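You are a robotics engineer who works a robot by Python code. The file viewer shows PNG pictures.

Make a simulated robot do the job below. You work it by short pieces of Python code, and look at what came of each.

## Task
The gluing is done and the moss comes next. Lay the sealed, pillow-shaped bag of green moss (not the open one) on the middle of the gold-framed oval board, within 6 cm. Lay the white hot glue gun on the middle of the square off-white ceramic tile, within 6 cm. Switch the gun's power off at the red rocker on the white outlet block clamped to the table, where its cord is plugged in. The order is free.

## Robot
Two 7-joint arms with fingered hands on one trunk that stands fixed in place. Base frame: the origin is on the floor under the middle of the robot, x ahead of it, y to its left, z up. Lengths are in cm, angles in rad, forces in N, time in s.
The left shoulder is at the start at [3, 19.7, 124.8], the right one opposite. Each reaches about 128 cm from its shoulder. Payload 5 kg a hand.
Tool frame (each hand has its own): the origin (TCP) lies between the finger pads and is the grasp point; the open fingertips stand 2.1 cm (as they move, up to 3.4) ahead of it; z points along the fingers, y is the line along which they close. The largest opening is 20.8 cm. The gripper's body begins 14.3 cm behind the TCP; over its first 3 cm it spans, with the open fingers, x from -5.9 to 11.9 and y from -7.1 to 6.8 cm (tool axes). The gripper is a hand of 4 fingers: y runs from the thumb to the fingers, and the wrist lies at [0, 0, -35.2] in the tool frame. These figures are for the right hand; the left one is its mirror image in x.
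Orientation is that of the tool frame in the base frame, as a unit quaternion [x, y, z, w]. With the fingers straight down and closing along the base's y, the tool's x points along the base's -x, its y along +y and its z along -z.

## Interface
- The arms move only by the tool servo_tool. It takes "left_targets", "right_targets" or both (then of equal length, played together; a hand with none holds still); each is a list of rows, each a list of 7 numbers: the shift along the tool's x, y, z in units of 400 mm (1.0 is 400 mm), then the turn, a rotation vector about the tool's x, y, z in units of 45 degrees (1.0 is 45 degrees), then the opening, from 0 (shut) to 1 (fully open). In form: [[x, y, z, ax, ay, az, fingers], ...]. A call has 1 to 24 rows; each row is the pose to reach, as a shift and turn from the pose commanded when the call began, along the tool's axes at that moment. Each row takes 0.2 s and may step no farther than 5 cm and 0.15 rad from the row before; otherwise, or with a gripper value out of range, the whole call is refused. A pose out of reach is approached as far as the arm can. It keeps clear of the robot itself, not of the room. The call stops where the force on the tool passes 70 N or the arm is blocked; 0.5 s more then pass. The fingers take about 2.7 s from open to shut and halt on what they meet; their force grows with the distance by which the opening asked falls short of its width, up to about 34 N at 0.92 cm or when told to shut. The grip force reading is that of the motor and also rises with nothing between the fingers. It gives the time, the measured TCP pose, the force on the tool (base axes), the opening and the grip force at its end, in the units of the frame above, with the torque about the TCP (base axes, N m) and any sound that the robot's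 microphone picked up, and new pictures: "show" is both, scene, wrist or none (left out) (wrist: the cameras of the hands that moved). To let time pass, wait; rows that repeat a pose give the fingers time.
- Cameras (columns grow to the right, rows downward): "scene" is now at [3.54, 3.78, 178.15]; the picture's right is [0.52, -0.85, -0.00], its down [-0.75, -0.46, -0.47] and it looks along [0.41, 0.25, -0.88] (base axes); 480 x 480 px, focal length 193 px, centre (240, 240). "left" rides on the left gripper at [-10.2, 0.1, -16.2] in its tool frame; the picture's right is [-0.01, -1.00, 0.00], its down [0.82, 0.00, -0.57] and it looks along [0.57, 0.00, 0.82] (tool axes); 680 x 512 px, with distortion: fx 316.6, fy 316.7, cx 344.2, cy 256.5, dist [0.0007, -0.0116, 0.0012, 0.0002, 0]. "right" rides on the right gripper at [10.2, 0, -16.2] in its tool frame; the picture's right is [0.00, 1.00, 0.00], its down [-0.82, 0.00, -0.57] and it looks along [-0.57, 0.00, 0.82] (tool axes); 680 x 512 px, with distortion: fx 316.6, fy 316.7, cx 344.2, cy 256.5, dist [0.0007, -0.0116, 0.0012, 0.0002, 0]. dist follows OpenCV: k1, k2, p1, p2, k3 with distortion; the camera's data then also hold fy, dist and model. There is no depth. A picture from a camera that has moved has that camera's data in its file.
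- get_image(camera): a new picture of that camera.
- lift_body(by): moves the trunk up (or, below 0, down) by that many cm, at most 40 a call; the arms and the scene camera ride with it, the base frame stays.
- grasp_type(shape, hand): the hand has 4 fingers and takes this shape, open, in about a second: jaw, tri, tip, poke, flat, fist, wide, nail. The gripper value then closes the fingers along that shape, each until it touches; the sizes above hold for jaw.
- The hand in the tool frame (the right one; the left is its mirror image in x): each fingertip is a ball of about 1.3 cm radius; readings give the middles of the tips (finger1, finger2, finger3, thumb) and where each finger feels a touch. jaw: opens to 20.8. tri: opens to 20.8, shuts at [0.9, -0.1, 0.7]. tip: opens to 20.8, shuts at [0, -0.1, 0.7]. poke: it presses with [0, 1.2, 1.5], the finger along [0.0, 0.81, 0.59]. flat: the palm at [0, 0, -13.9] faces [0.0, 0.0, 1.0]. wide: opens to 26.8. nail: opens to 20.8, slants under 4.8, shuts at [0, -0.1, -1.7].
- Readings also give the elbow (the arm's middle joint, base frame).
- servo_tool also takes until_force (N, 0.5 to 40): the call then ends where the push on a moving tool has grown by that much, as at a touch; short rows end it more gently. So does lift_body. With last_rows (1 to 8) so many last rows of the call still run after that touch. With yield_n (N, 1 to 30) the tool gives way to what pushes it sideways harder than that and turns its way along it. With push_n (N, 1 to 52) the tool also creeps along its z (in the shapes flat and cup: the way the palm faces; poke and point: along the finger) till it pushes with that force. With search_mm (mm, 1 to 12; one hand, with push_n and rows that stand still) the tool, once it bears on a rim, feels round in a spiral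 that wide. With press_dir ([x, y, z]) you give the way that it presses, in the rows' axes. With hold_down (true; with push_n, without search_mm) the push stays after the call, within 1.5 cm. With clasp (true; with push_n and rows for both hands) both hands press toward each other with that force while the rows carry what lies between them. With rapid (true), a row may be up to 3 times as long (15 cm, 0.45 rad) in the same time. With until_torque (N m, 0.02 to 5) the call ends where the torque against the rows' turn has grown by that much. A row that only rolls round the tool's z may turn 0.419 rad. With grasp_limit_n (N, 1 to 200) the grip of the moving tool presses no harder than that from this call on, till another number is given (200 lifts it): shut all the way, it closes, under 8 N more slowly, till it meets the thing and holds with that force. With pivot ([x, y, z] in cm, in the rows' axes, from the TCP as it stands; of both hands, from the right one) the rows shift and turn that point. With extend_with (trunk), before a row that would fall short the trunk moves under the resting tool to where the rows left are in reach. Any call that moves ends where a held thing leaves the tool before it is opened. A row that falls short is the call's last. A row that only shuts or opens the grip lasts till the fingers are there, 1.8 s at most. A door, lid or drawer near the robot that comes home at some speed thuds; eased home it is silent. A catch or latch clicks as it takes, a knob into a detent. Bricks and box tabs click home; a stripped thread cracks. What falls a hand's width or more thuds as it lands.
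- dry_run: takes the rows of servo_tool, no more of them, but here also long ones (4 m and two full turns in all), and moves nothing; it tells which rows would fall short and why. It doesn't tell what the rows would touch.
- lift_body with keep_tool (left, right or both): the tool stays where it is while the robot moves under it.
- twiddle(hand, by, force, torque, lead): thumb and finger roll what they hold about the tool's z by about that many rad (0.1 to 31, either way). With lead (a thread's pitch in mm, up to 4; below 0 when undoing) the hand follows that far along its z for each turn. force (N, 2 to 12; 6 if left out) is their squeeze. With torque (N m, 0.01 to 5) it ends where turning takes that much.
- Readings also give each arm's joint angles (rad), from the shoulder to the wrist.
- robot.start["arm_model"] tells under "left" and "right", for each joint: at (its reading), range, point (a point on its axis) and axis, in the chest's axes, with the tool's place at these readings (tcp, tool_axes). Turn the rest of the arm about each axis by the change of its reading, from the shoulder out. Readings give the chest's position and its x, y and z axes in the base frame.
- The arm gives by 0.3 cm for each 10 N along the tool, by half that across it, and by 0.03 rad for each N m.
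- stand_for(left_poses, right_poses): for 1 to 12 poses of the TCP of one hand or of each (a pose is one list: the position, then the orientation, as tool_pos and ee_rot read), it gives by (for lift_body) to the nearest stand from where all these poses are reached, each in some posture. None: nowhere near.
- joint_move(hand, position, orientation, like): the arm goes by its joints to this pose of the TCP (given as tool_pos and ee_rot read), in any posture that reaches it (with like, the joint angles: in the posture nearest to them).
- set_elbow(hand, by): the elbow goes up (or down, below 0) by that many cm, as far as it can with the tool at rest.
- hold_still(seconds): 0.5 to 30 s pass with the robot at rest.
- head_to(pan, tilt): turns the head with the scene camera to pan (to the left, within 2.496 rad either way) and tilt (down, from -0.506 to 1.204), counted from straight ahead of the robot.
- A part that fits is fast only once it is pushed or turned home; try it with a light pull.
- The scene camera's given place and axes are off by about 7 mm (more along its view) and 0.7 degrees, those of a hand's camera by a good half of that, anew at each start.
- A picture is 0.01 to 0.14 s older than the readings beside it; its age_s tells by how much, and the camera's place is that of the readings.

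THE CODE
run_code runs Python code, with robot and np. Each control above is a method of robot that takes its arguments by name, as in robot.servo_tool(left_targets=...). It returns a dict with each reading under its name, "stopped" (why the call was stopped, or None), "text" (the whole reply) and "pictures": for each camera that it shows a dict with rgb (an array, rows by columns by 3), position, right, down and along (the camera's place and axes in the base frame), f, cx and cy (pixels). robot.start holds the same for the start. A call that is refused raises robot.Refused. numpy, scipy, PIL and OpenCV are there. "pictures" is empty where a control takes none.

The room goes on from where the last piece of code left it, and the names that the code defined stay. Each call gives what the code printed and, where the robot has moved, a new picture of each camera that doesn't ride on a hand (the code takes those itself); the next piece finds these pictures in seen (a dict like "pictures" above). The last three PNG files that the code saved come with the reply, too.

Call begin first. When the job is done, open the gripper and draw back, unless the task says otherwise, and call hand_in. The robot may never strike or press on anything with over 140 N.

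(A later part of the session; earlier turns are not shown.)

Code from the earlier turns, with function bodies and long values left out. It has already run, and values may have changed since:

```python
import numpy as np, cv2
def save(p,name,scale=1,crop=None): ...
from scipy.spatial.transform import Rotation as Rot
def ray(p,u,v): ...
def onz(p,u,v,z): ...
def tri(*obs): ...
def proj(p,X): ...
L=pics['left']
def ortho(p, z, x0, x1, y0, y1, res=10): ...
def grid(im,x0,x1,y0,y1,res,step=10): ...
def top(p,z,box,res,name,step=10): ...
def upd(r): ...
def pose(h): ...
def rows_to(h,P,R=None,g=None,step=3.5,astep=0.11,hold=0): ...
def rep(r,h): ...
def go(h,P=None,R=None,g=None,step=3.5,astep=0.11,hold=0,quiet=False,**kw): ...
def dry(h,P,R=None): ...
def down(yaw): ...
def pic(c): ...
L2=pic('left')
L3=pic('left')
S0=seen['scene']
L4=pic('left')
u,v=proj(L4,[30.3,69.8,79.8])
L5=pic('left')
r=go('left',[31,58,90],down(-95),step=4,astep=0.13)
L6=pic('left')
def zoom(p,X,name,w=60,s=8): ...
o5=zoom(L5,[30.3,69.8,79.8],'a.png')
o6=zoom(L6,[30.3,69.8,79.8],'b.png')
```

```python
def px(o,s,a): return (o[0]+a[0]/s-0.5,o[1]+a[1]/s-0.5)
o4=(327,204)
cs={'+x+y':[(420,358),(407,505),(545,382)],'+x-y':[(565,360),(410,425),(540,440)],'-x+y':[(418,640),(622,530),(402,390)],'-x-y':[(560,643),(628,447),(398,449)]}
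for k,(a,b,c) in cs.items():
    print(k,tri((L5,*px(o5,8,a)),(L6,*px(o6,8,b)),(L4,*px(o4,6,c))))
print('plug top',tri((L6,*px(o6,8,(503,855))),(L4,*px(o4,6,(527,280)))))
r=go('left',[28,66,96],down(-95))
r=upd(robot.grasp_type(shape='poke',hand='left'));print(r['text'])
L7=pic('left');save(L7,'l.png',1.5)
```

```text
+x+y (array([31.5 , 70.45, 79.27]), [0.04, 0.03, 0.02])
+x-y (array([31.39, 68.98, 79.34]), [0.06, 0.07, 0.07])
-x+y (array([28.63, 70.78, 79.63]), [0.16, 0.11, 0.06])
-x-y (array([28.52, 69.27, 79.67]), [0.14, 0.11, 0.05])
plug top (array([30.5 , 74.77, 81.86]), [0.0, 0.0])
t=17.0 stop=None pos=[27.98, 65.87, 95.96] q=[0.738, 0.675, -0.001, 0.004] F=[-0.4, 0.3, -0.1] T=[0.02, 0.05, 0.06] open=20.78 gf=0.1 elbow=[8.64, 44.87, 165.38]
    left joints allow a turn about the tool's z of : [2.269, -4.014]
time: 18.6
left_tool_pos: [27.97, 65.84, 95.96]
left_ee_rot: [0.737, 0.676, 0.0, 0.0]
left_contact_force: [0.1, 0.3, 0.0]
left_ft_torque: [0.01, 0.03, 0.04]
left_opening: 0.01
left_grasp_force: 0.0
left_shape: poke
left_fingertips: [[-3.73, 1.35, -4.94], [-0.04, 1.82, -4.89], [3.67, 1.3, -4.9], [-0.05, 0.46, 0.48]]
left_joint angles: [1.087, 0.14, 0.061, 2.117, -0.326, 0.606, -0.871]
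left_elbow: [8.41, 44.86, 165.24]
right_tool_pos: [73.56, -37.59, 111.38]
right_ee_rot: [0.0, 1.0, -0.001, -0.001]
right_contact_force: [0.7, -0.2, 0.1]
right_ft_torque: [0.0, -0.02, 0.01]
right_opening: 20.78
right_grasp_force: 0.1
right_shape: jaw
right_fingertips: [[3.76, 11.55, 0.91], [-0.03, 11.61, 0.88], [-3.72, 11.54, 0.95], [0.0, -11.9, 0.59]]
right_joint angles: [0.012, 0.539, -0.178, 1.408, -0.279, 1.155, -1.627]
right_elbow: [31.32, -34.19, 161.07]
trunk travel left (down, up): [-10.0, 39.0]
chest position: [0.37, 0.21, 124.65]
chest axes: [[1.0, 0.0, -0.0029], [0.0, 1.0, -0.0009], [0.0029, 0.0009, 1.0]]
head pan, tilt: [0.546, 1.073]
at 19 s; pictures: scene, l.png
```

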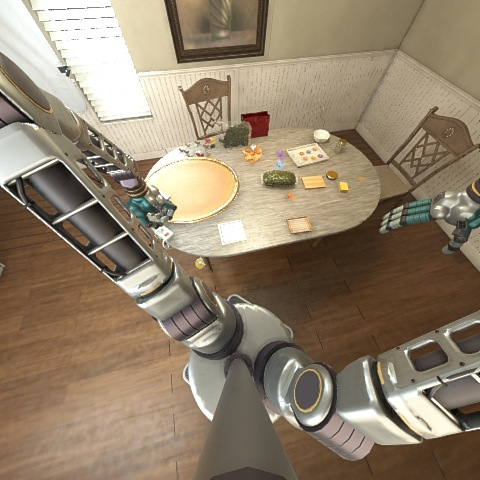

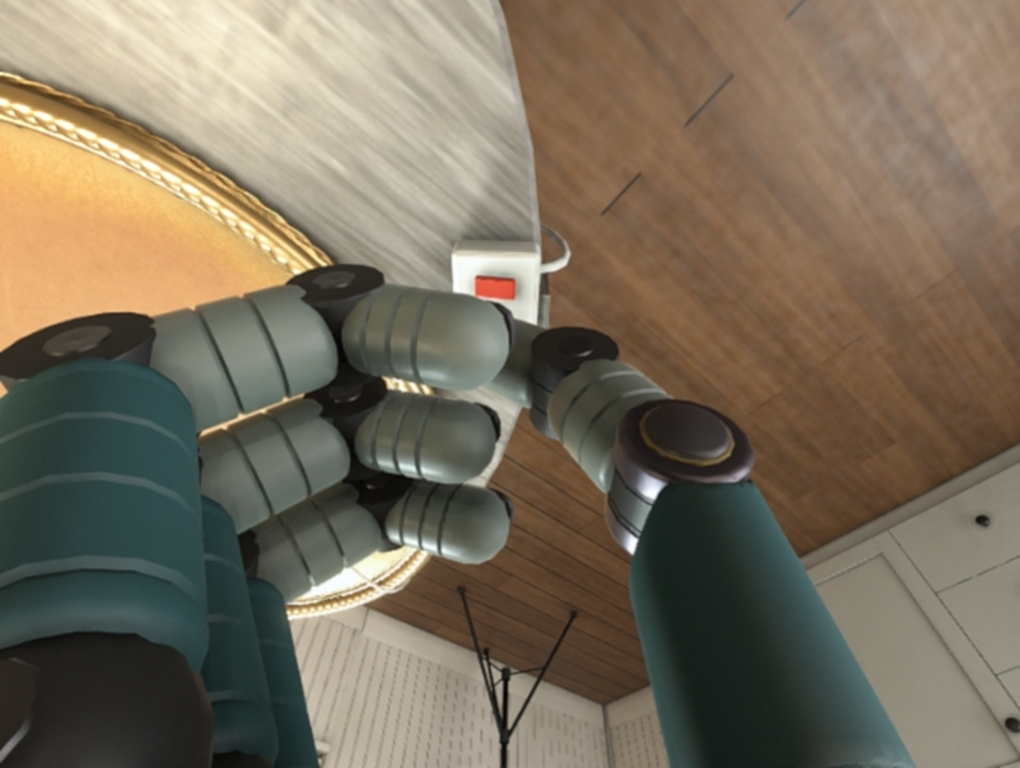

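```python
r=go('left',[28.5,70.02,88],down(-95))
r=go('left',[28.5,70.02,83.4],down(-95),step=1.5,until_force=4)
print(r['left_fingertips'])
L8=pic('left');save(L8,'l.png',1.5);zoom(L8,[30.,69.9,79.5],'a.png')
print(proj(L8,[29,69.98,79.6]))
```

```text
t=20.2 stop=None pos=[28.75, 70.19, 87.89] q=[0.737, 0.676, -0.001, 0.002] F=[0.2, 0.2, -0.4] T=[0.0, 0.01, -0.01] open=0.01 gf=0.1 elbow=[11.71, 51.06, 160.16]
    left joints allow a turn about the tool's z of : [2.793, -5.061]
t=22.5 stop=None pos=[28.3, 69.98, 83.36] q=[0.737, 0.676, -0.001, 0.002] F=[0.3, -0.1, 0.8] T=[0.0, -0.01, -0.02] open=0.01 gf=0.0 elbow=[12.86, 53.63, 157.4]
    left joints allow a turn about the tool's z of : [2.793, -5.236]
[[-3.64, 1.71, -5.26], [-0.04, 1.69, -5.35], [3.66, 1.73, -5.3], [-0.02, 0.05, 0.47]]
a.png origin 261 152 scale 8
[335.23 213.4 ]
at 23 s; pictures: scene, l.png, a.png
```

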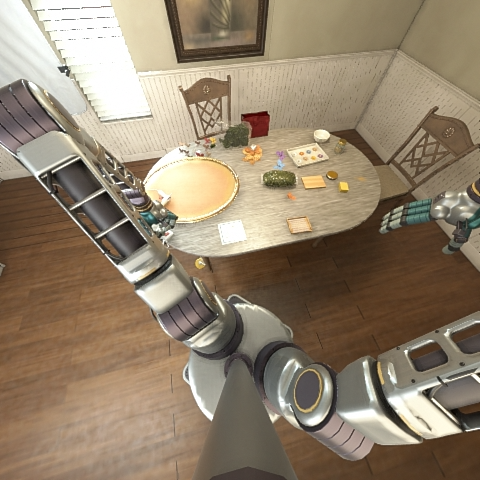

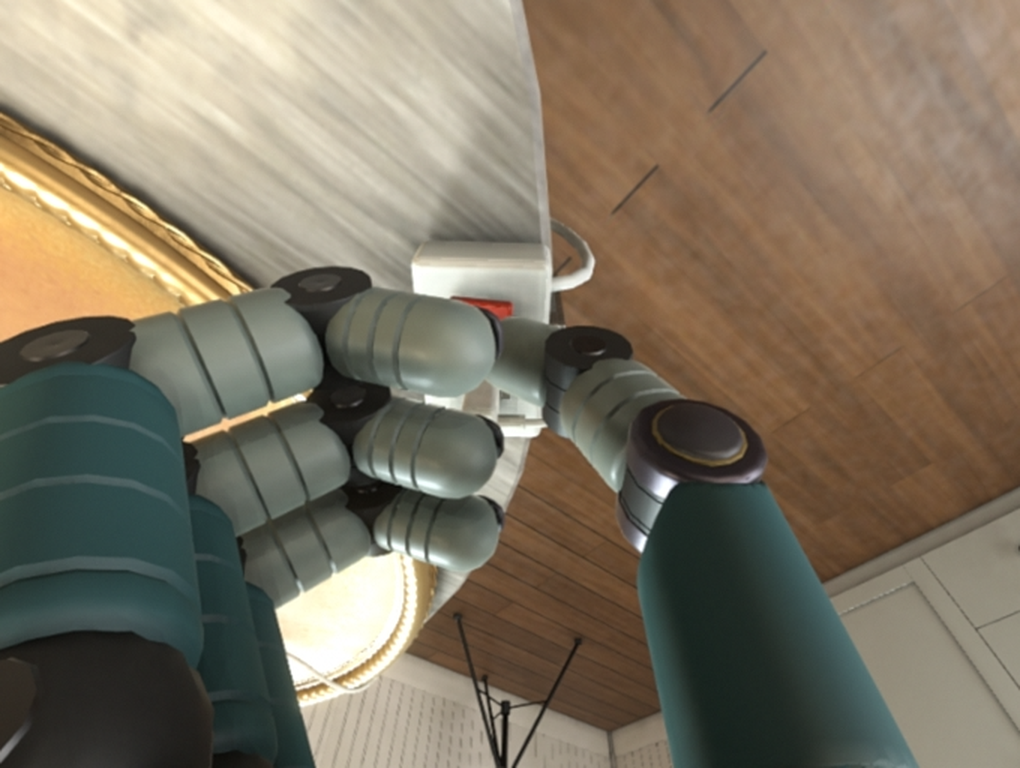

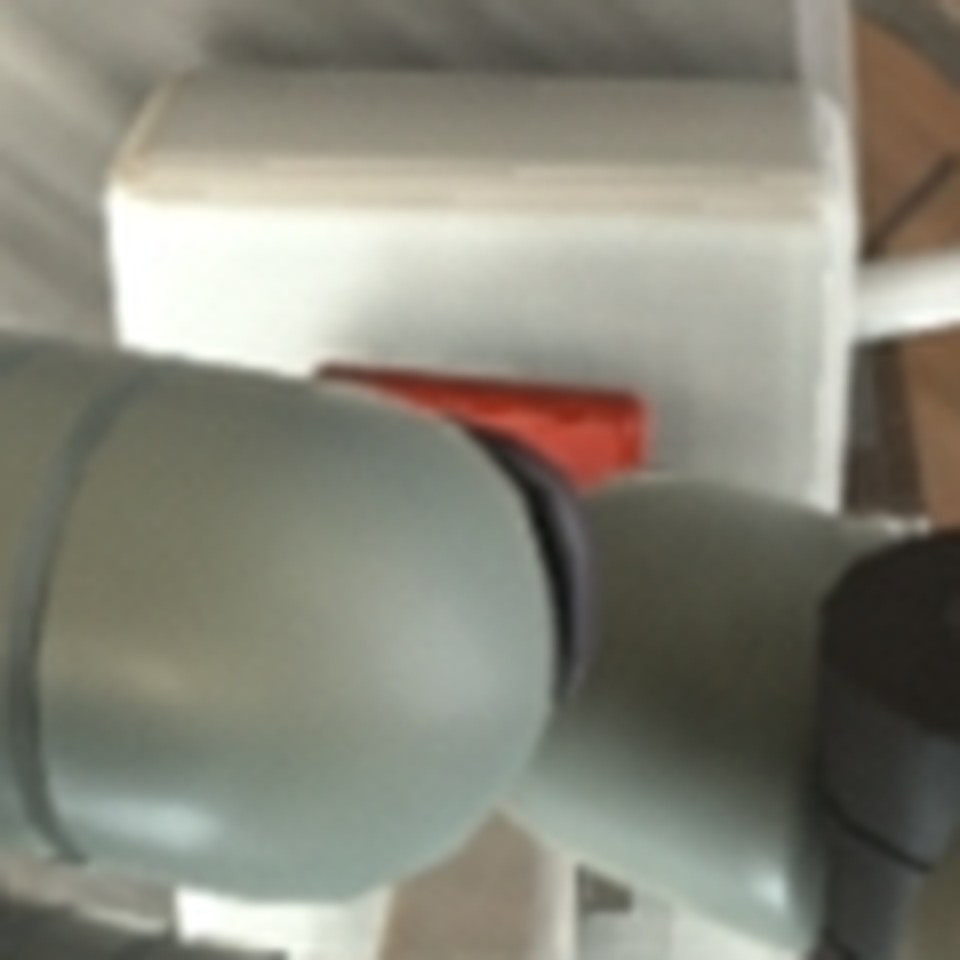

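```python
r=go('left',[28.9,70.0,82.4],down(-95),step=0.6,until_force=4,hold=1)
print(r['left_fingertips'])
p,R=pose('left')
r=go('left',p+[0,0,-1.8],R,step=0.15,until_force=7)
print(r['text'])
L9=pic('left');zoom(L9,[30.,69.9,79.5],'a.png')
```

```text
t=23.5 stop=None pos=[28.96, 69.99, 82.46] q=[0.737, 0.676, -0.001, -0.002] F=[0.9, 0.0, 0.8] T=[0.0, 0.0, 0.0] open=0.01 gf=0.0 elbow=[13.81, 54.12, 156.28]
    left joints allow a turn about the tool's z of : [2.793, -5.236]
[[-3.64, 1.71, -5.26], [-0.04, 1.69, -5.35], [3.66, 1.73, -5.3], [-0.02, 0.05, 0.47]]
t=25.2 stop=stopped in row 6 (left hand): the force on the tool changed by as much as was asked; the commanded pose now lies on the row's line, as far along as the tool got pos=[28.94, 69.98, 82.09] q=[0.737, 0.676, 0.0, -0.002] F=[-0.1, 0.0, 3.0] T=[-0.01, -0.03, -0.01] open=0.01 gf=0.0 elbow=[14.01, 54.18, 156.46]
    left_touch : [None, None, None, [-0.03, 0.6, 2.25]]
    left joints allow a turn about the tool's z of : [2.793, -5.236]
    stopped in row 6 (left hand) : the force on the tool changed by as much as was asked; the commanded pose now lies on the row's line, as far along as the tool got
time: 25.2
left_tool_pos: [28.94, 69.98, 82.09]
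left_ee_rot: [0.737, 0.676, 0.0, -0.002]
left_contact_force: [-0.1, 0.0, 3.0]
left_ft_torque: [-0.01, -0.03, -0.01]
left_opening: 0.01
left_grasp_force: 0.0
left_shape: poke
left_fingertips: [[-3.64, 1.71, -5.26], [-0.04, 1.69, -5.35], [3.66, 1.73, -5.3], [-0.01, 0.09, 0.53]]
left_touch: [-, -, -, [-0.03, 0.6, 2.25]]
left_joint angles: [1.098, 0.436, 0.007, 2.007, -0.417, 0.414, -0.819]
left_elbow: [14.01, 54.18, 156.46]
right_tool_pos: [73.56, -37.61, 111.38]
right_ee_rot: [0.0, 1.0, -0.001, -0.001]
right_contact_force: [-0.5, -0.6, -0.3]
right_ft_torque: [-0.05, -0.04, 0.01]
right_opening: 20.78
right_grasp_force: 0.1
right_shape: jaw
right_fingertips: [[3.76, 11.55, 0.91], [-0.03, 11.61, 0.88], [-3.72, 11.54, 0.95], [0.0, -11.9, 0.59]]
right_joint angles: [0.012, 0.539, -0.178, 1.408, -0.279, 1.155, -1.627]
right_elbow: [31.32, -34.19, 161.07]
left joints allow a turn about the tool's z of: [2.793, -5.236]
trunk travel left (down, up): [-10.0, 39.0]
chest position: [0.36, 0.13, 124.52]
chest axes: [[1.0, 0.0, -0.0031], [0.0, 1.0, -0.001], [0.0031, 0.001, 1.0]]
head pan, tilt: [0.546, 1.073]
stopped in row 6 (left hand): the force on the tool changed by as much as was asked; the commanded pose now lies on the row's line, as far along as the tool got
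a.png origin 267 159 scale 8
at 25 s; pictures: scene, a.png
```

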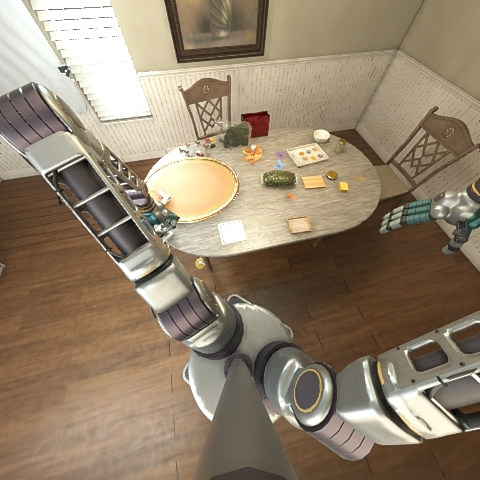

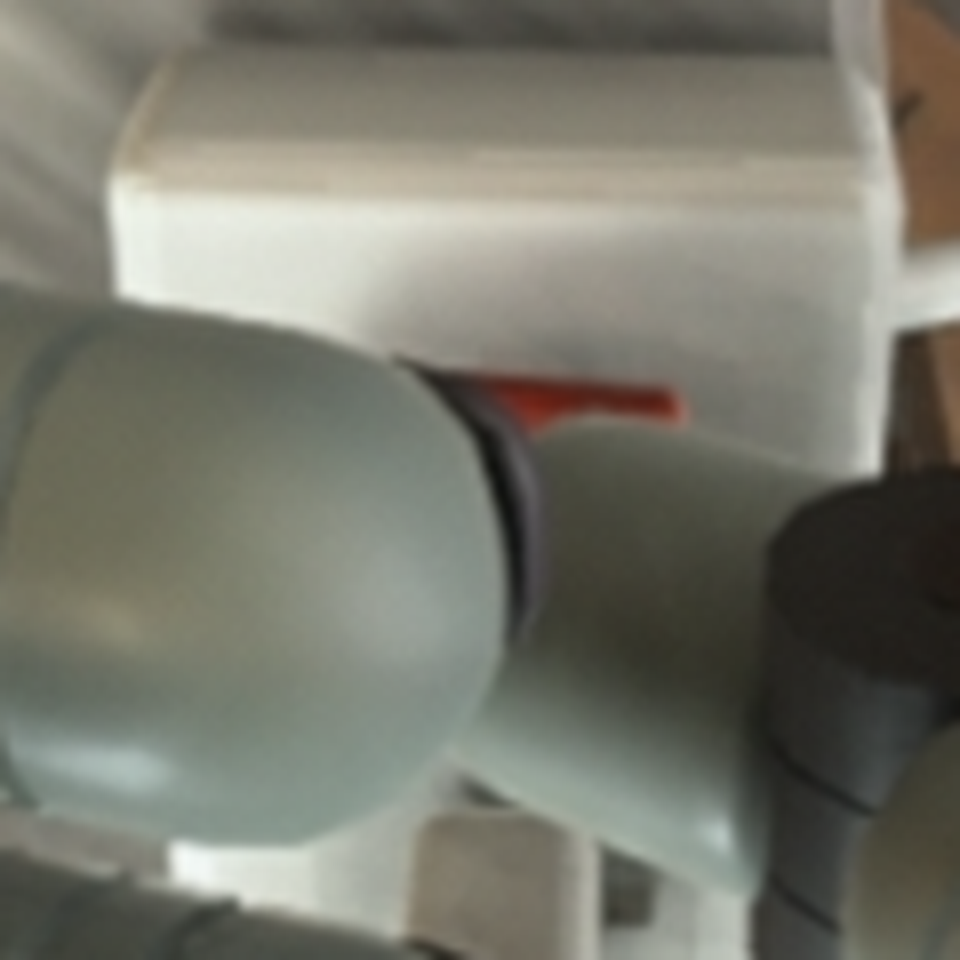

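```python
r=go('left',[28.94,69.98,83],down(-95),step=0.6)
r=go('left',[28.3,70.02,82.7],down(-95),step=0.5,hold=1)
p,R=pose('left')
r=go('left',p+[0,0,-1.6],R,step=0.12,until_force=9)
print(r['text'][-400:])
L9=pic('left');zoom(L9,[30.,69.9,79.5],'a.png')
```

```text
t=26.0 stop=None pos=[28.89, 69.94, 82.92] q=[0.737, 0.676, 0.0, -0.002] F=[-0.5, 0.0, 0.5] T=[0.0, 0.01, 0.01] open=0.01 gf=0.2 elbow=[13.34, 53.56, 156.94]
    left joints allow a turn about the tool's z of : [2.793, -5.236]
t=27.7 stop=None pos=[28.34, 70.03, 82.69] q=[0.737, 0.676, 0.003, 0.002] F=[-0.2, 0.1, -0.9] T=[0.03, -0.02, 0.01] open=0.01 gf=0.0 elbow=[12.95, 53.92, 157.23]
    left joints allow a turn about the tool's z of : [2.793, -5.236]
t=30.8 stop=stopped in row 13 (left hand): the force on the tool changed by as much as was asked; the commanded pose now lies on the row's line, as far along as the tool got pos=[28.34, 69.96, 81.75] q=[0.737, 0.676, 0.003, 0.002] F=[-0.2, 0.5, 5.1] T=[0.0, -0.03, 0.0] open=0.01 gf=0.1 elbow=[13.25, 54.27, 156.6]
    left_touch : [None, None, None, [-0.34, 0.5, 2.33]]
    left joints allow a turn about the tool's z of : [2.793, -5.236]
    heard : click
    stopped in row 13 (left hand) : the force on the tool changed by as much as was asked; the commanded pose now lies on the row's line, as far along as the tool got
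the tool's z of: [2.793, -5.236]
trunk travel left (down, up): [-10.0, 39.0]
chest position: [0.36, 0.13, 124.53]
chest axes: [[1.0, -0.0001, -0.003], [0.0001, 1.0, -0.001], [0.003, 0.001, 1.0]]
head pan, tilt: [0.546, 1.073]
heard: click
stopped in row 13 (left hand): the force on the tool changed by as much as was asked; the commanded pose now lies on the row's line, as far along as the tool got
a.png origin 258 162 scale 8
at 31 s; pictures: scene, a.png
```

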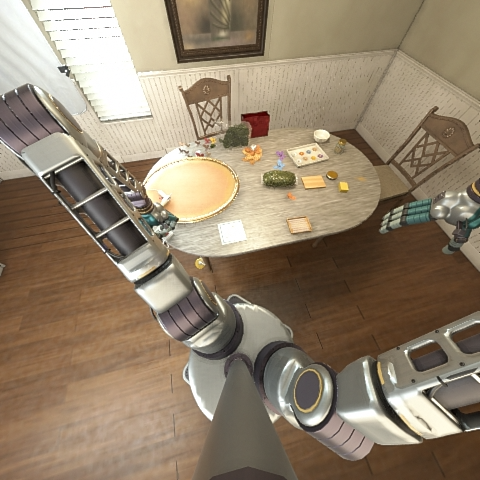

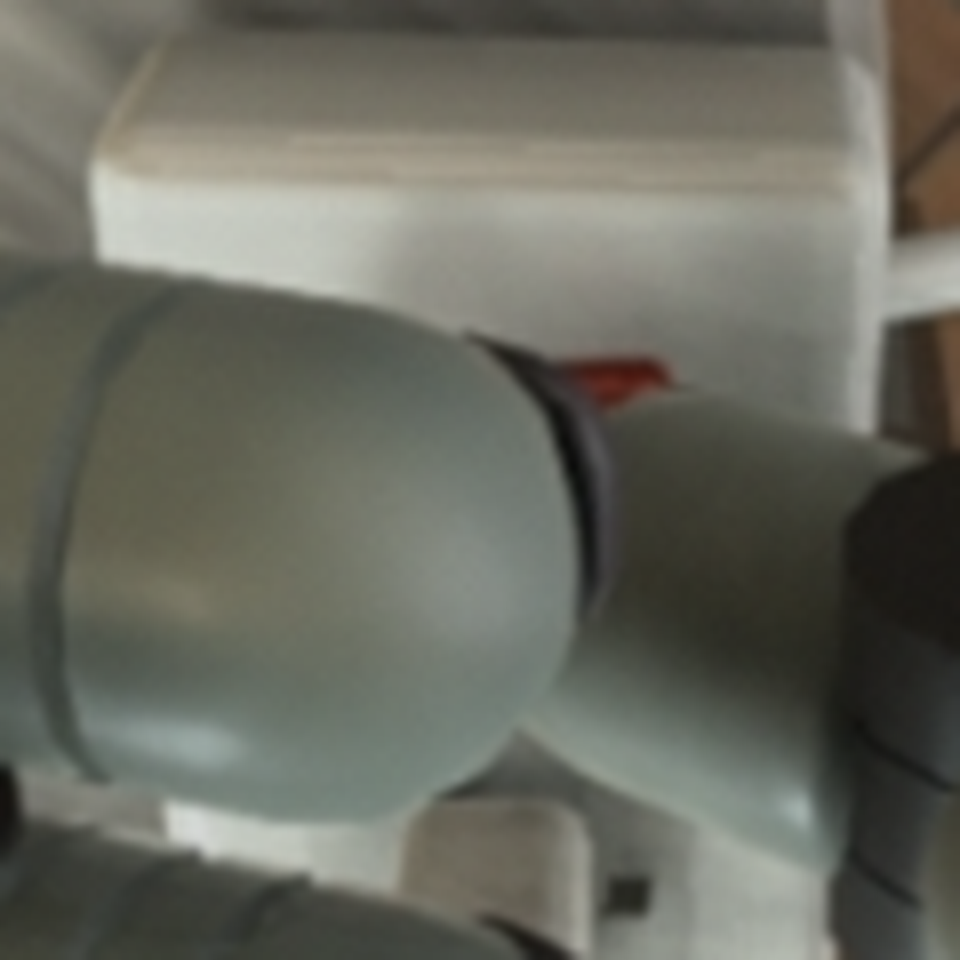

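```python
r=go('left',[28.3,70,86],down(-95),step=1.5)
r=go('left',[30,60,94],down(-95))
r=upd(robot.grasp_type(shape='jaw',hand='left'));rep(r,'left')
r=go('left',[31,58,90],down(-95))
L10=pic('left');zoom(L10,[30.3,69.8,79.8],'a.png');save(L10,'l.png',1.5)
```

```text
t=31.9 stop=None pos=[28.29, 70.24, 86.02] q=[0.74, 0.672, -0.001, 0.002] F=[0.8, -0.6, -0.3] T=[0.0, -0.02, 0.03] open=0.01 gf=0.0 elbow=[12.11, 52.59, 158.91]
    left joints allow a turn about the tool's z of : [2.793, -5.236]
t=33.3 stop=None pos=[30.27, 59.89, 94.05] q=[0.737, 0.676, 0.001, -0.004] F=[0.1, 0.1, 0.0] T=[0.0, 0.02, 0.04] open=0.01 gf=0.0 elbow=[9.34, 43.95, 165.6]
    left joints allow a turn about the tool's z of : [2.443, -5.061]
t=34.2 stop=None pos=[30.26, 59.9, 94.06] q=[0.737, 0.676, -0.001, -0.002] F=[-0.9, 0.3, -0.7] T=[0.0, 0.01, 0.02] open=20.68 gf=0.0 elbow=[9.68, 44.29, 165.65]
t=35.2 stop=None pos=[30.94, 58.02, 89.96] q=[0.736, 0.677, 0.0, -0.001] F=[-0.6, -0.1, 0.1] T=[-0.1, -0.14, -0.02] open=20.73 gf=0.1 elbow=[11.73, 46.06, 163.96]
    left joints allow a turn about the tool's z of : [2.967, -5.061]
a.png origin 298 224 scale 8
at 35 s; pictures: scene, a.png, l.png
```

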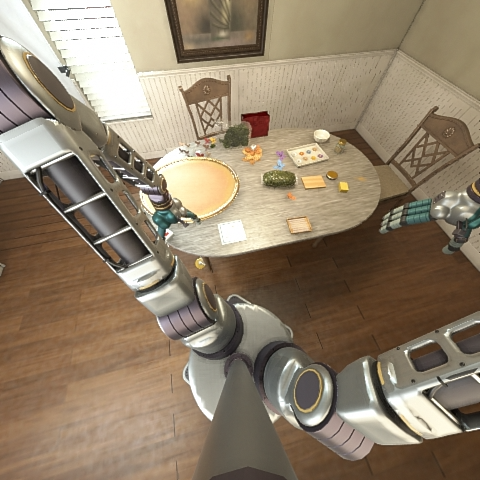

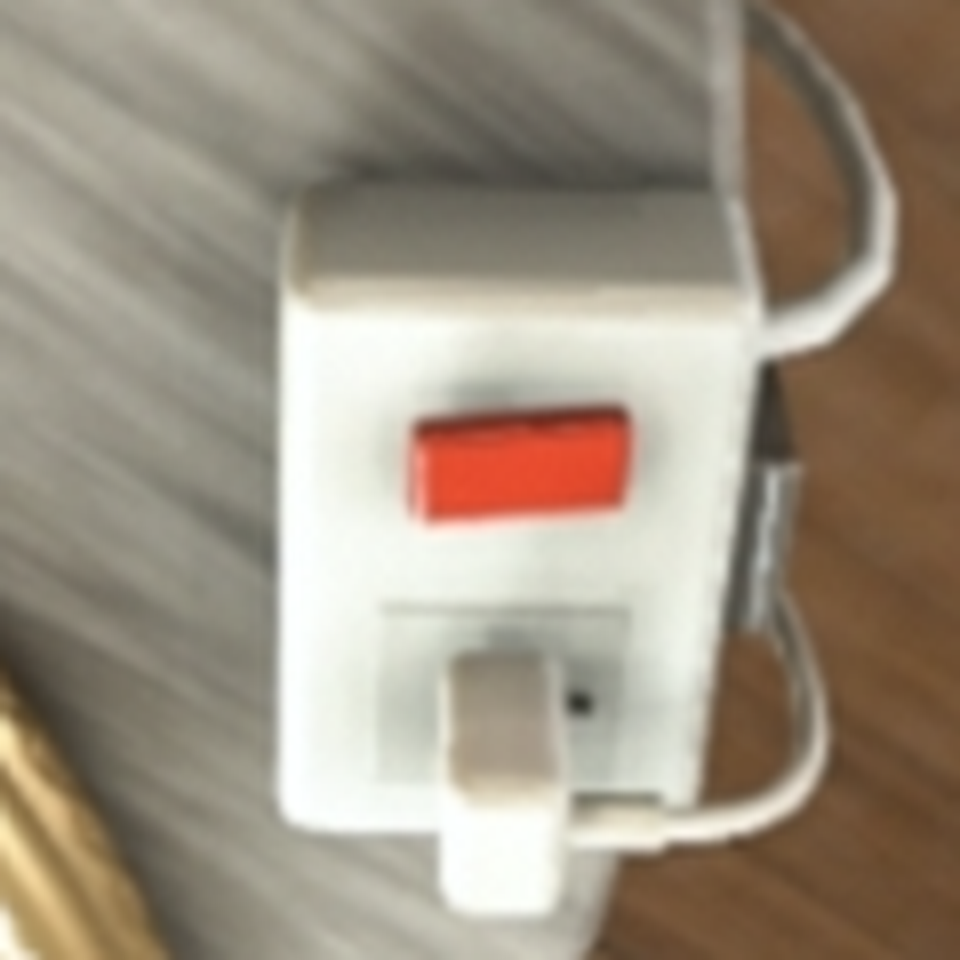

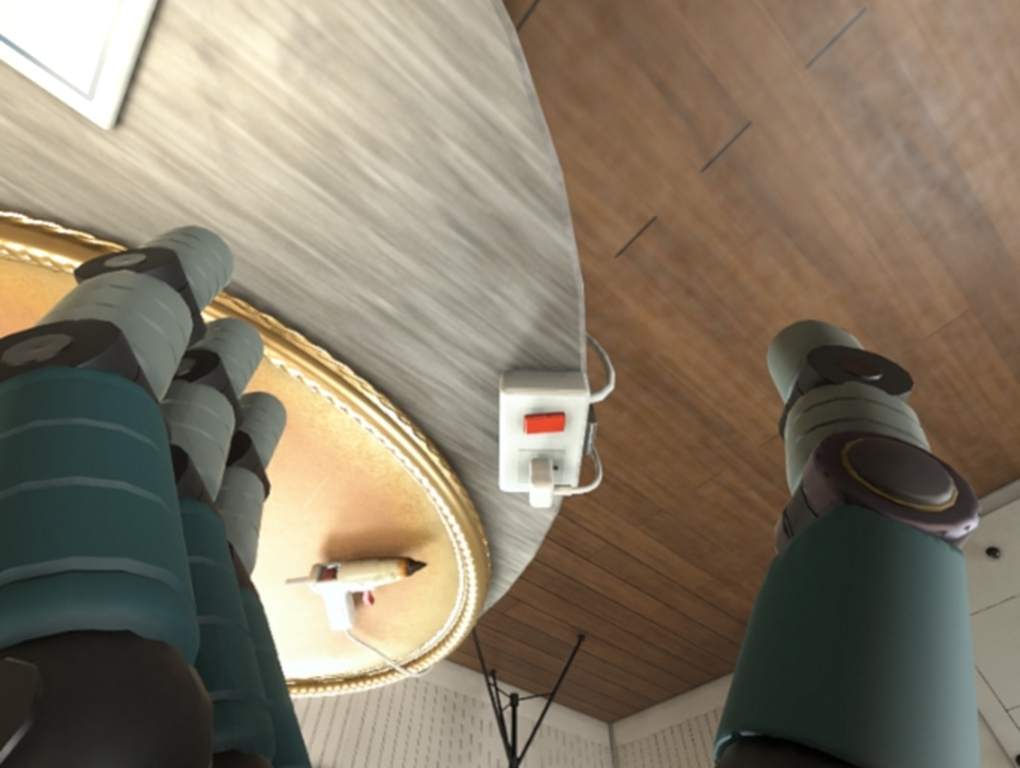

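```python
r=go('left',[38,70,96],down(-99))
r=go('left',[52,90,90],down(-99))
G1=pic('left')
r=go('left',[52,101,90],down(-99))
G2=pic('left')
save(G1,'a.png',1.5);save(G2,'b.png',1.5)
top(G2,79.3,(40,60,84,104),50,'c.png',step=2)
```

```text
t=36.6 stop=None pos=[37.89, 69.76, 95.84] q=[0.761, 0.649, -0.005, 0.004] F=[-0.6, 0.4, 0.0] T=[0.04, -0.01, 0.02] open=20.73 gf=0.1 elbow=[13.17, 48.67, 161.77]
    left joints allow a turn about the tool's z of : [2.793, -5.061]
t=38.7 stop=None pos=[52.03, 90.34, 90.29] q=[0.759, 0.651, 0.002, -0.003] F=[0.0, -1.0, -1.9] T=[0.14, 0.0, 0.02] open=20.73 gf=0.1 elbow=[24.23, 58.91, 142.48]
    left joints allow a turn about the tool's z of : [2.269, -4.363]
t=40.1 stop=None pos=[52.05, 98.84, 90.19] q=[0.762, 0.648, 0.005, 0.001] F=[-0.2, -0.5, 0.6] T=[-0.01, -0.08, -0.01] open=20.73 gf=0.0 elbow=[28.07, 60.77, 125.96]
    left hand out of reach, approached as far as the arm can : row 4 (row 4: the arm is stretched; short by 2.4 cm and 0.0 rad)
    left joints allow a turn about the tool's z of : [1.92, -4.189]
at 40 s; pictures: scene, a.png, b.png, c.png
```

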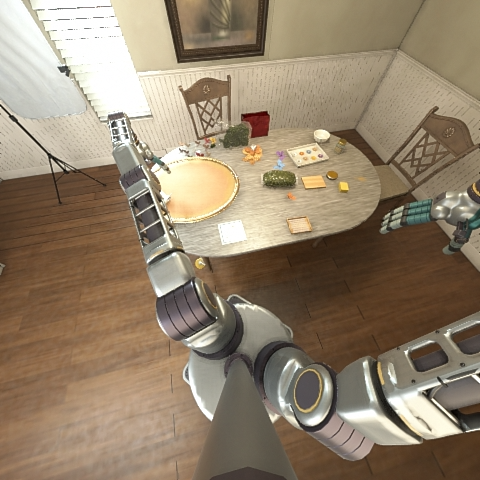

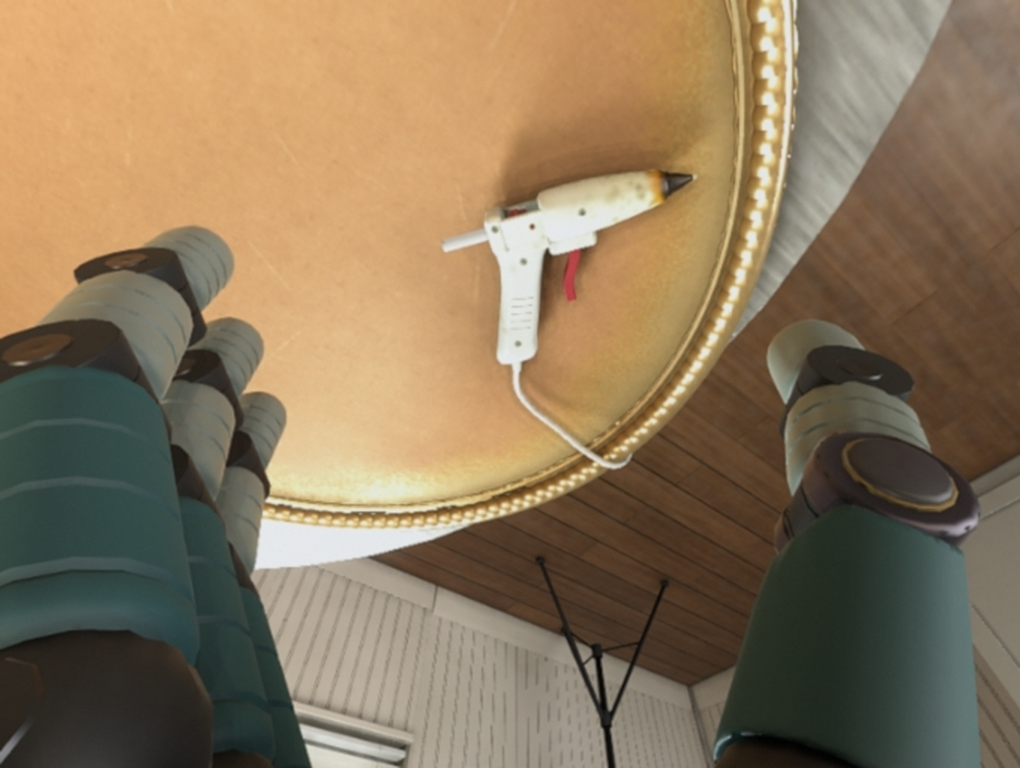

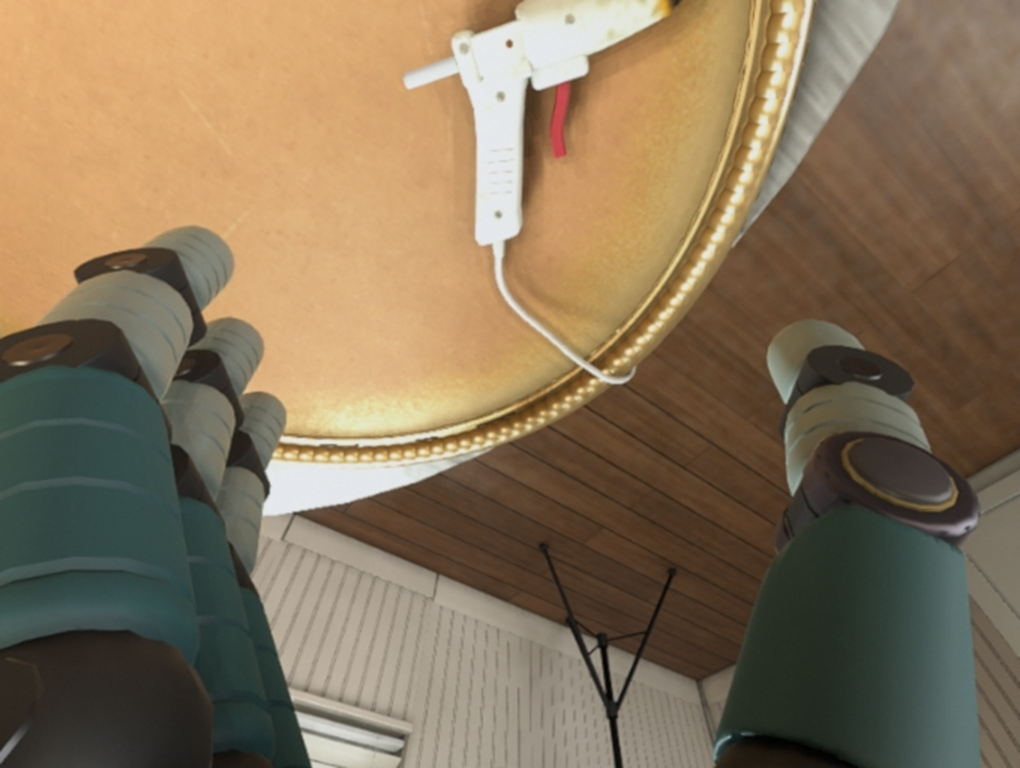

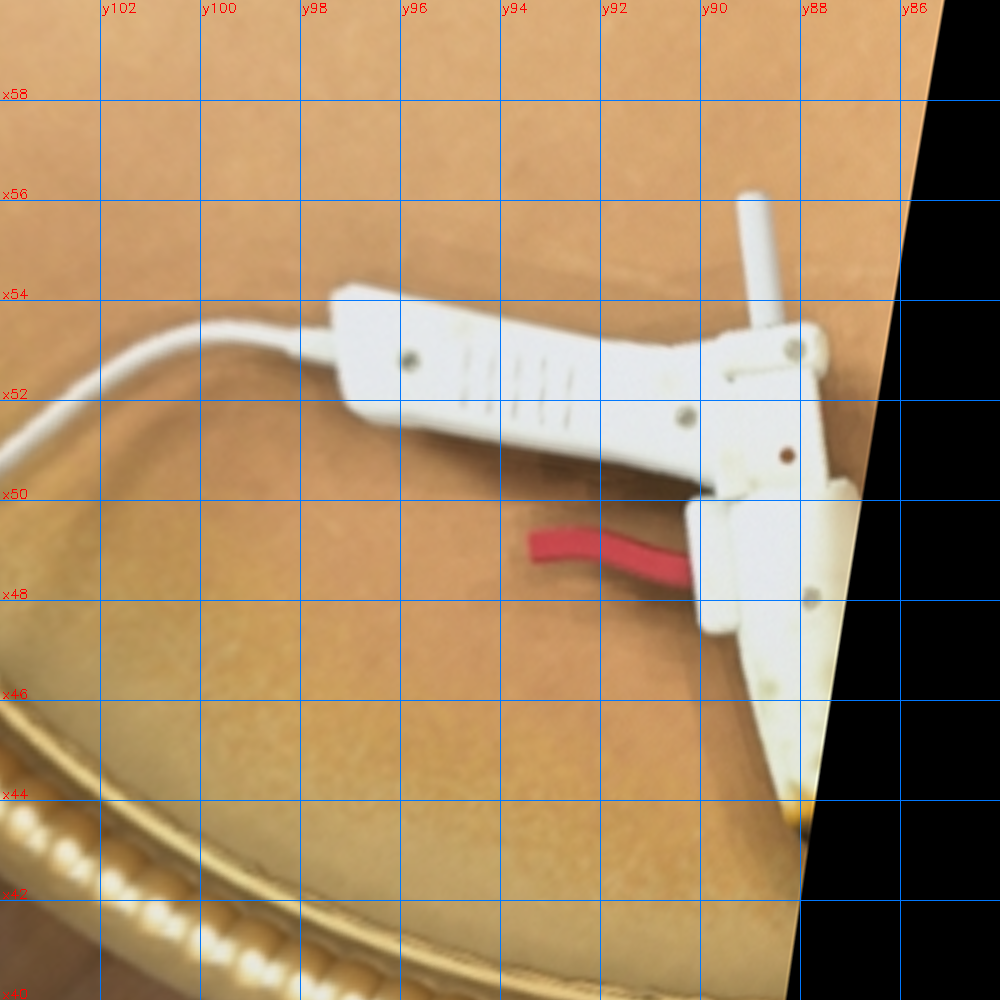

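```python
def q(p,u,v): return (p,u/1.5-0.17,v/1.5-0.17)
print('screw low',tri(q(G1,518,344),q(G2,499,214),(L,60+446/5-.5,70+258/5-.5)))
print('screw up',tri(q(G1,523,261),q(G2,501,96),(L,60+670/5-.5,70+306/5-.5)))
print('screw barrel',tri(q(G1,582,212),q(G2,570,19),(L,60+788/5-.5,70+447/5-.5)))
print('trig',tri(q(G1,572,299),q(G2,560,155),(L,60+592/5-.5,70+392/5-.5)))
print('cord',tri(q(G1,516,364),q(G2,498,243)))
print('nozzle',tri(q(G1,695,177),(L,60+870/5-.5,70+643/5-.5),q(L4,812,158),q(L10,428,565)))
dry('left',[52.7,95.4,79.5],down(-99))
print(robot.stand_for(left_poses=[[52.7,95.4,79.5]+list(down(-99).as_quat()),[50,93,100]+list(down(-99).as_quat())])['text'])
```

```text
screw low (array([52.88, 96.19, 78.67]), [0.11, 0.21, 0.24])
screw up (array([51.74, 90.45, 79.03]), [0.12, 0.18, 0.29])
screw barrel (array([48.16, 87.94, 79.65]), [0.17, 0.18, 0.34])
trig (array([49.06, 93.84, 77.78]), [0.22, 0.23, 0.33])
cord (array([53.08, 97.43, 79.27]), [0.01, 0.01])
nozzle (array([41.93, 87.43, 78.42]), [0.4, 0.21, 0.33, 0.15])
every row is in reach
left fingertips at the last pose, as now bent (base frame): [[63.5, 89.7, 78.8], [64.1, 93.3, 78.7], [64.7, 97.0, 78.8], [40.8, 97.0, 79.0]]
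by: None
at 40 s; pictures: scene
```

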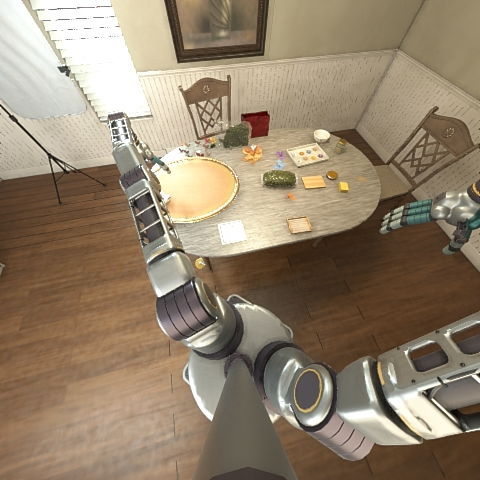

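```python
from scipy.optimize import least_squares
def z5(u,v): return (L,60+u/5-.4,70+v/5-.4)
obs={'nozzle':[z5(870,643),q(L2,592,215),q(L3,646,553),q(L4,812,158),q(L6,431,563),q(L10,428,565),q(G1,695,177)],
'trig':[z5(592,392),q(L2,531,131),q(L4,970,24),q(G1,572,299),q(G2,560,155)],
'stick':[z5(688,103),q(L2,588,33),q(L6,291,579),q(G1,444,246),q(G2,405,82)],
'sb':[z5(788,447),q(L4,937,143),q(G1,582,212),q(G2,570,19)],
'sl':[z5(446,258),q(G1,518,344),q(G2,499,214)],
'su':[z5(670,306),q(G1,523,261),q(G2,501,96)]}
for k,(a,b,c) in cs.items(): obs[k]=[(L5,*px(o5,8,a)),(L6,*px(o6,8,b)),(L4,*px(o4,6,c))]
def corr(p,x):
    M=np.stack([p['right'],p['down'],p['along']],1);M2=M@Rot.from_rotvec(x[3:6]).as_matrix()
    p=dict(p);p['position']=p['position']+M@x[:3];p['right'],p['down'],p['along']=M2.T;return p
keys=list(obs)
X0=np.concatenate([tri(*obs[k])[0] for k in keys])
def res(x):
    out=list(x[:3]/0.3)+list(x[3:6]/0.006)
    for i,k in enumerate(keys):
        for p,u,v in obs[k]: out+=list((proj(corr(p,x),x[6+3*i:9+3*i])-[u,v])/1.0)
    return np.array(out)
s=least_squares(res,np.r_[np.zeros(6),X0],loss='soft_l1',x_scale='jac')
print(np.std(res(np.r_[np.zeros(6),X0])[6:]),np.std(s.fun[6:]),s.x[:3],np.degrees(s.x[3:6]))
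for i,k in enumerate(keys): print(k,s.x[6+3*i:9+3*i])
calL=s.x[:6].copy()
r=go('left',[52.3,93,95],down(-99))
r=upd(robot.lift_body(by=-5));rep(r,'left')
r=go('left',[52.5,95,88],down(-99),g=0.36,hold=8)
print(r['left_fingertips'])
G3=corr(pic('left'),calL);save(G3,'a.png',1.5)
top(G3,79.3,(40,60,84,104),50,'c.png',step=2)
```

```text
1.7241495737334591 0.47394633951988063 [0.06 0.16 0.07] [-0.2  -0.13 -0.28]
nozzle [41.83 87.43 78.85]
trig [49.07 93.76 78.55]
stick [56.29 89.24 78.72]
sb [48.18 88.06 80.17]
sl [52.79 96.04 79.55]
su [51.7  90.52 79.61]
+x+y [31.37 70.48 79.72]
+x-y [31.27 69.01 79.79]
-x+y [28.58 70.79 80.07]
-x-y [28.46 69.29 80.11]
t=41.4 stop=None pos=[52.24, 92.65, 95.05] q=[0.762, 0.648, 0.001, -0.006] F=[0.9, -0.7, 1.1] T=[-0.01, -0.01, -0.04] open=20.73 gf=0.0 elbow=[24.1, 59.62, 141.5]
    left joints allow a turn about the tool's z of : [2.094, -4.363]
t=42.6 stop=None pos=[52.27, 92.73, 90.16] q=[0.761, 0.649, -0.002, -0.004] F=[0.0, -0.5, 0.3] T=[0.0, -0.05, 0.01] open=20.73 gf=0.0 elbow=[24.34, 59.18, 136.39]
t=44.9 stop=None pos=[52.55, 95.07, 87.84] q=[0.759, 0.651, 0.001, 0.002] F=[-0.8, 0.6, 0.2] T=[-0.03, -0.01, 0.0] open=8.42 gf=3.6 elbow=[25.23, 60.34, 131.83]
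    left_mean force : [0.03, 0.3, -0.1]
    right_mean force : [0.05, -0.01, -0.01]
    left joints allow a turn about the tool's z of : [2.094, -4.189]
[[-3.76, 5.1, 0.9], [-0.03, 5.24, 0.91], [3.64, 5.05, 0.86], [0.03, -6.17, 0.58]]
at 45 s; pictures: scene, a.png, c.png
```

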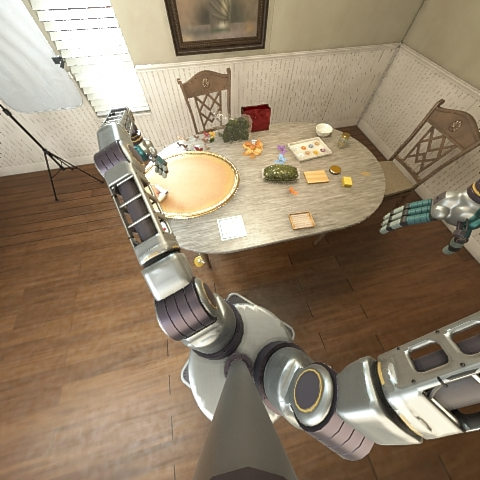

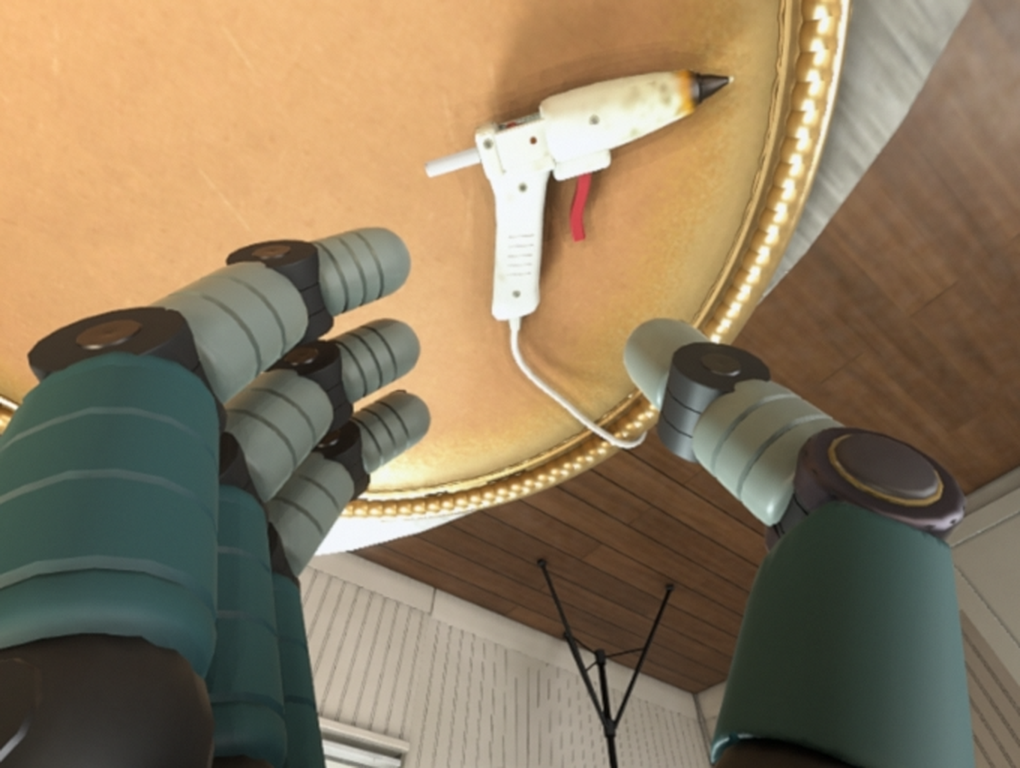

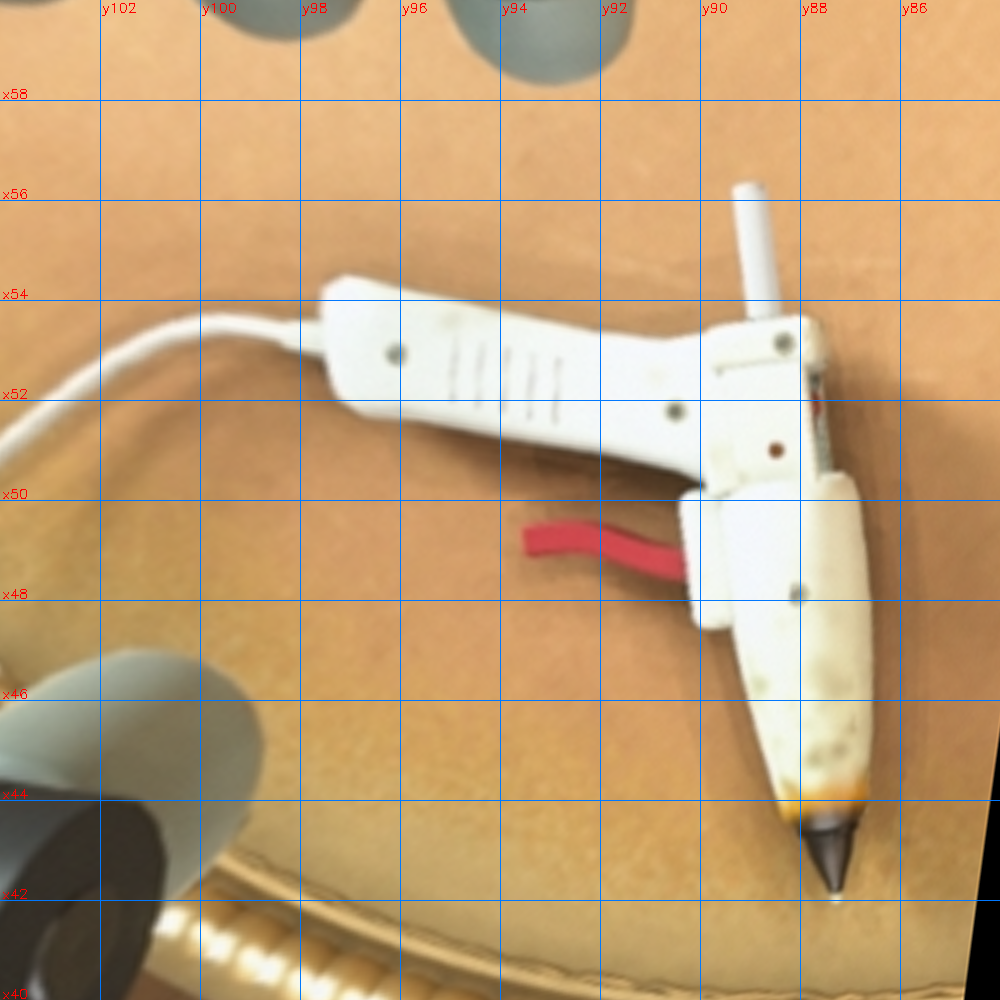

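```python
r=go('left',[52.7,95.4,84],down(-99),g=0.24,step=2,hold=6)
print(r['left_fingertips'])
r=go('left',[52.7,95.4,80.2],down(-99),step=0.5,until_force=3)
print(r['left_fingertips'])
G4=corr(pic('left'),calL);save(G4,'a.png',3,(200,60,540,360))
```

```text
t=46.7 stop=None pos=[52.61, 95.42, 84.09] q=[0.761, 0.649, 0.001, 0.001] F=[0.2, 0.0, 0.5] T=[0.02, -0.01, 0.0] open=5.05 gf=0.1 elbow=[25.94, 60.71, 130.11]
    left_mean force : [0.05, 0.06, -0.65]
    right_mean force : [-0.26, 0.3, 0.02]
    left joints allow a turn about the tool's z of : [2.094, -4.189]
[[-3.71, 3.73, 0.81], [0.01, 3.73, 0.81], [3.63, 3.83, 0.81], [-0.04, -3.98, 0.49]]
t=48.9 stop=None pos=[52.64, 95.25, 80.1] q=[0.761, 0.649, 0.001, 0.001] F=[0.3, -0.2, 0.7] T=[0.04, 0.0, 0.01] open=5.05 gf=0.0 elbow=[26.17, 61.11, 127.49]
    left joints allow a turn about the tool's z of : [2.094, -4.189]
[[-3.71, 3.73, 0.81], [0.01, 3.73, 0.81], [3.63, 3.83, 0.81], [-0.04, -3.98, 0.49]]
at 49 s; pictures: scene, a.png
```

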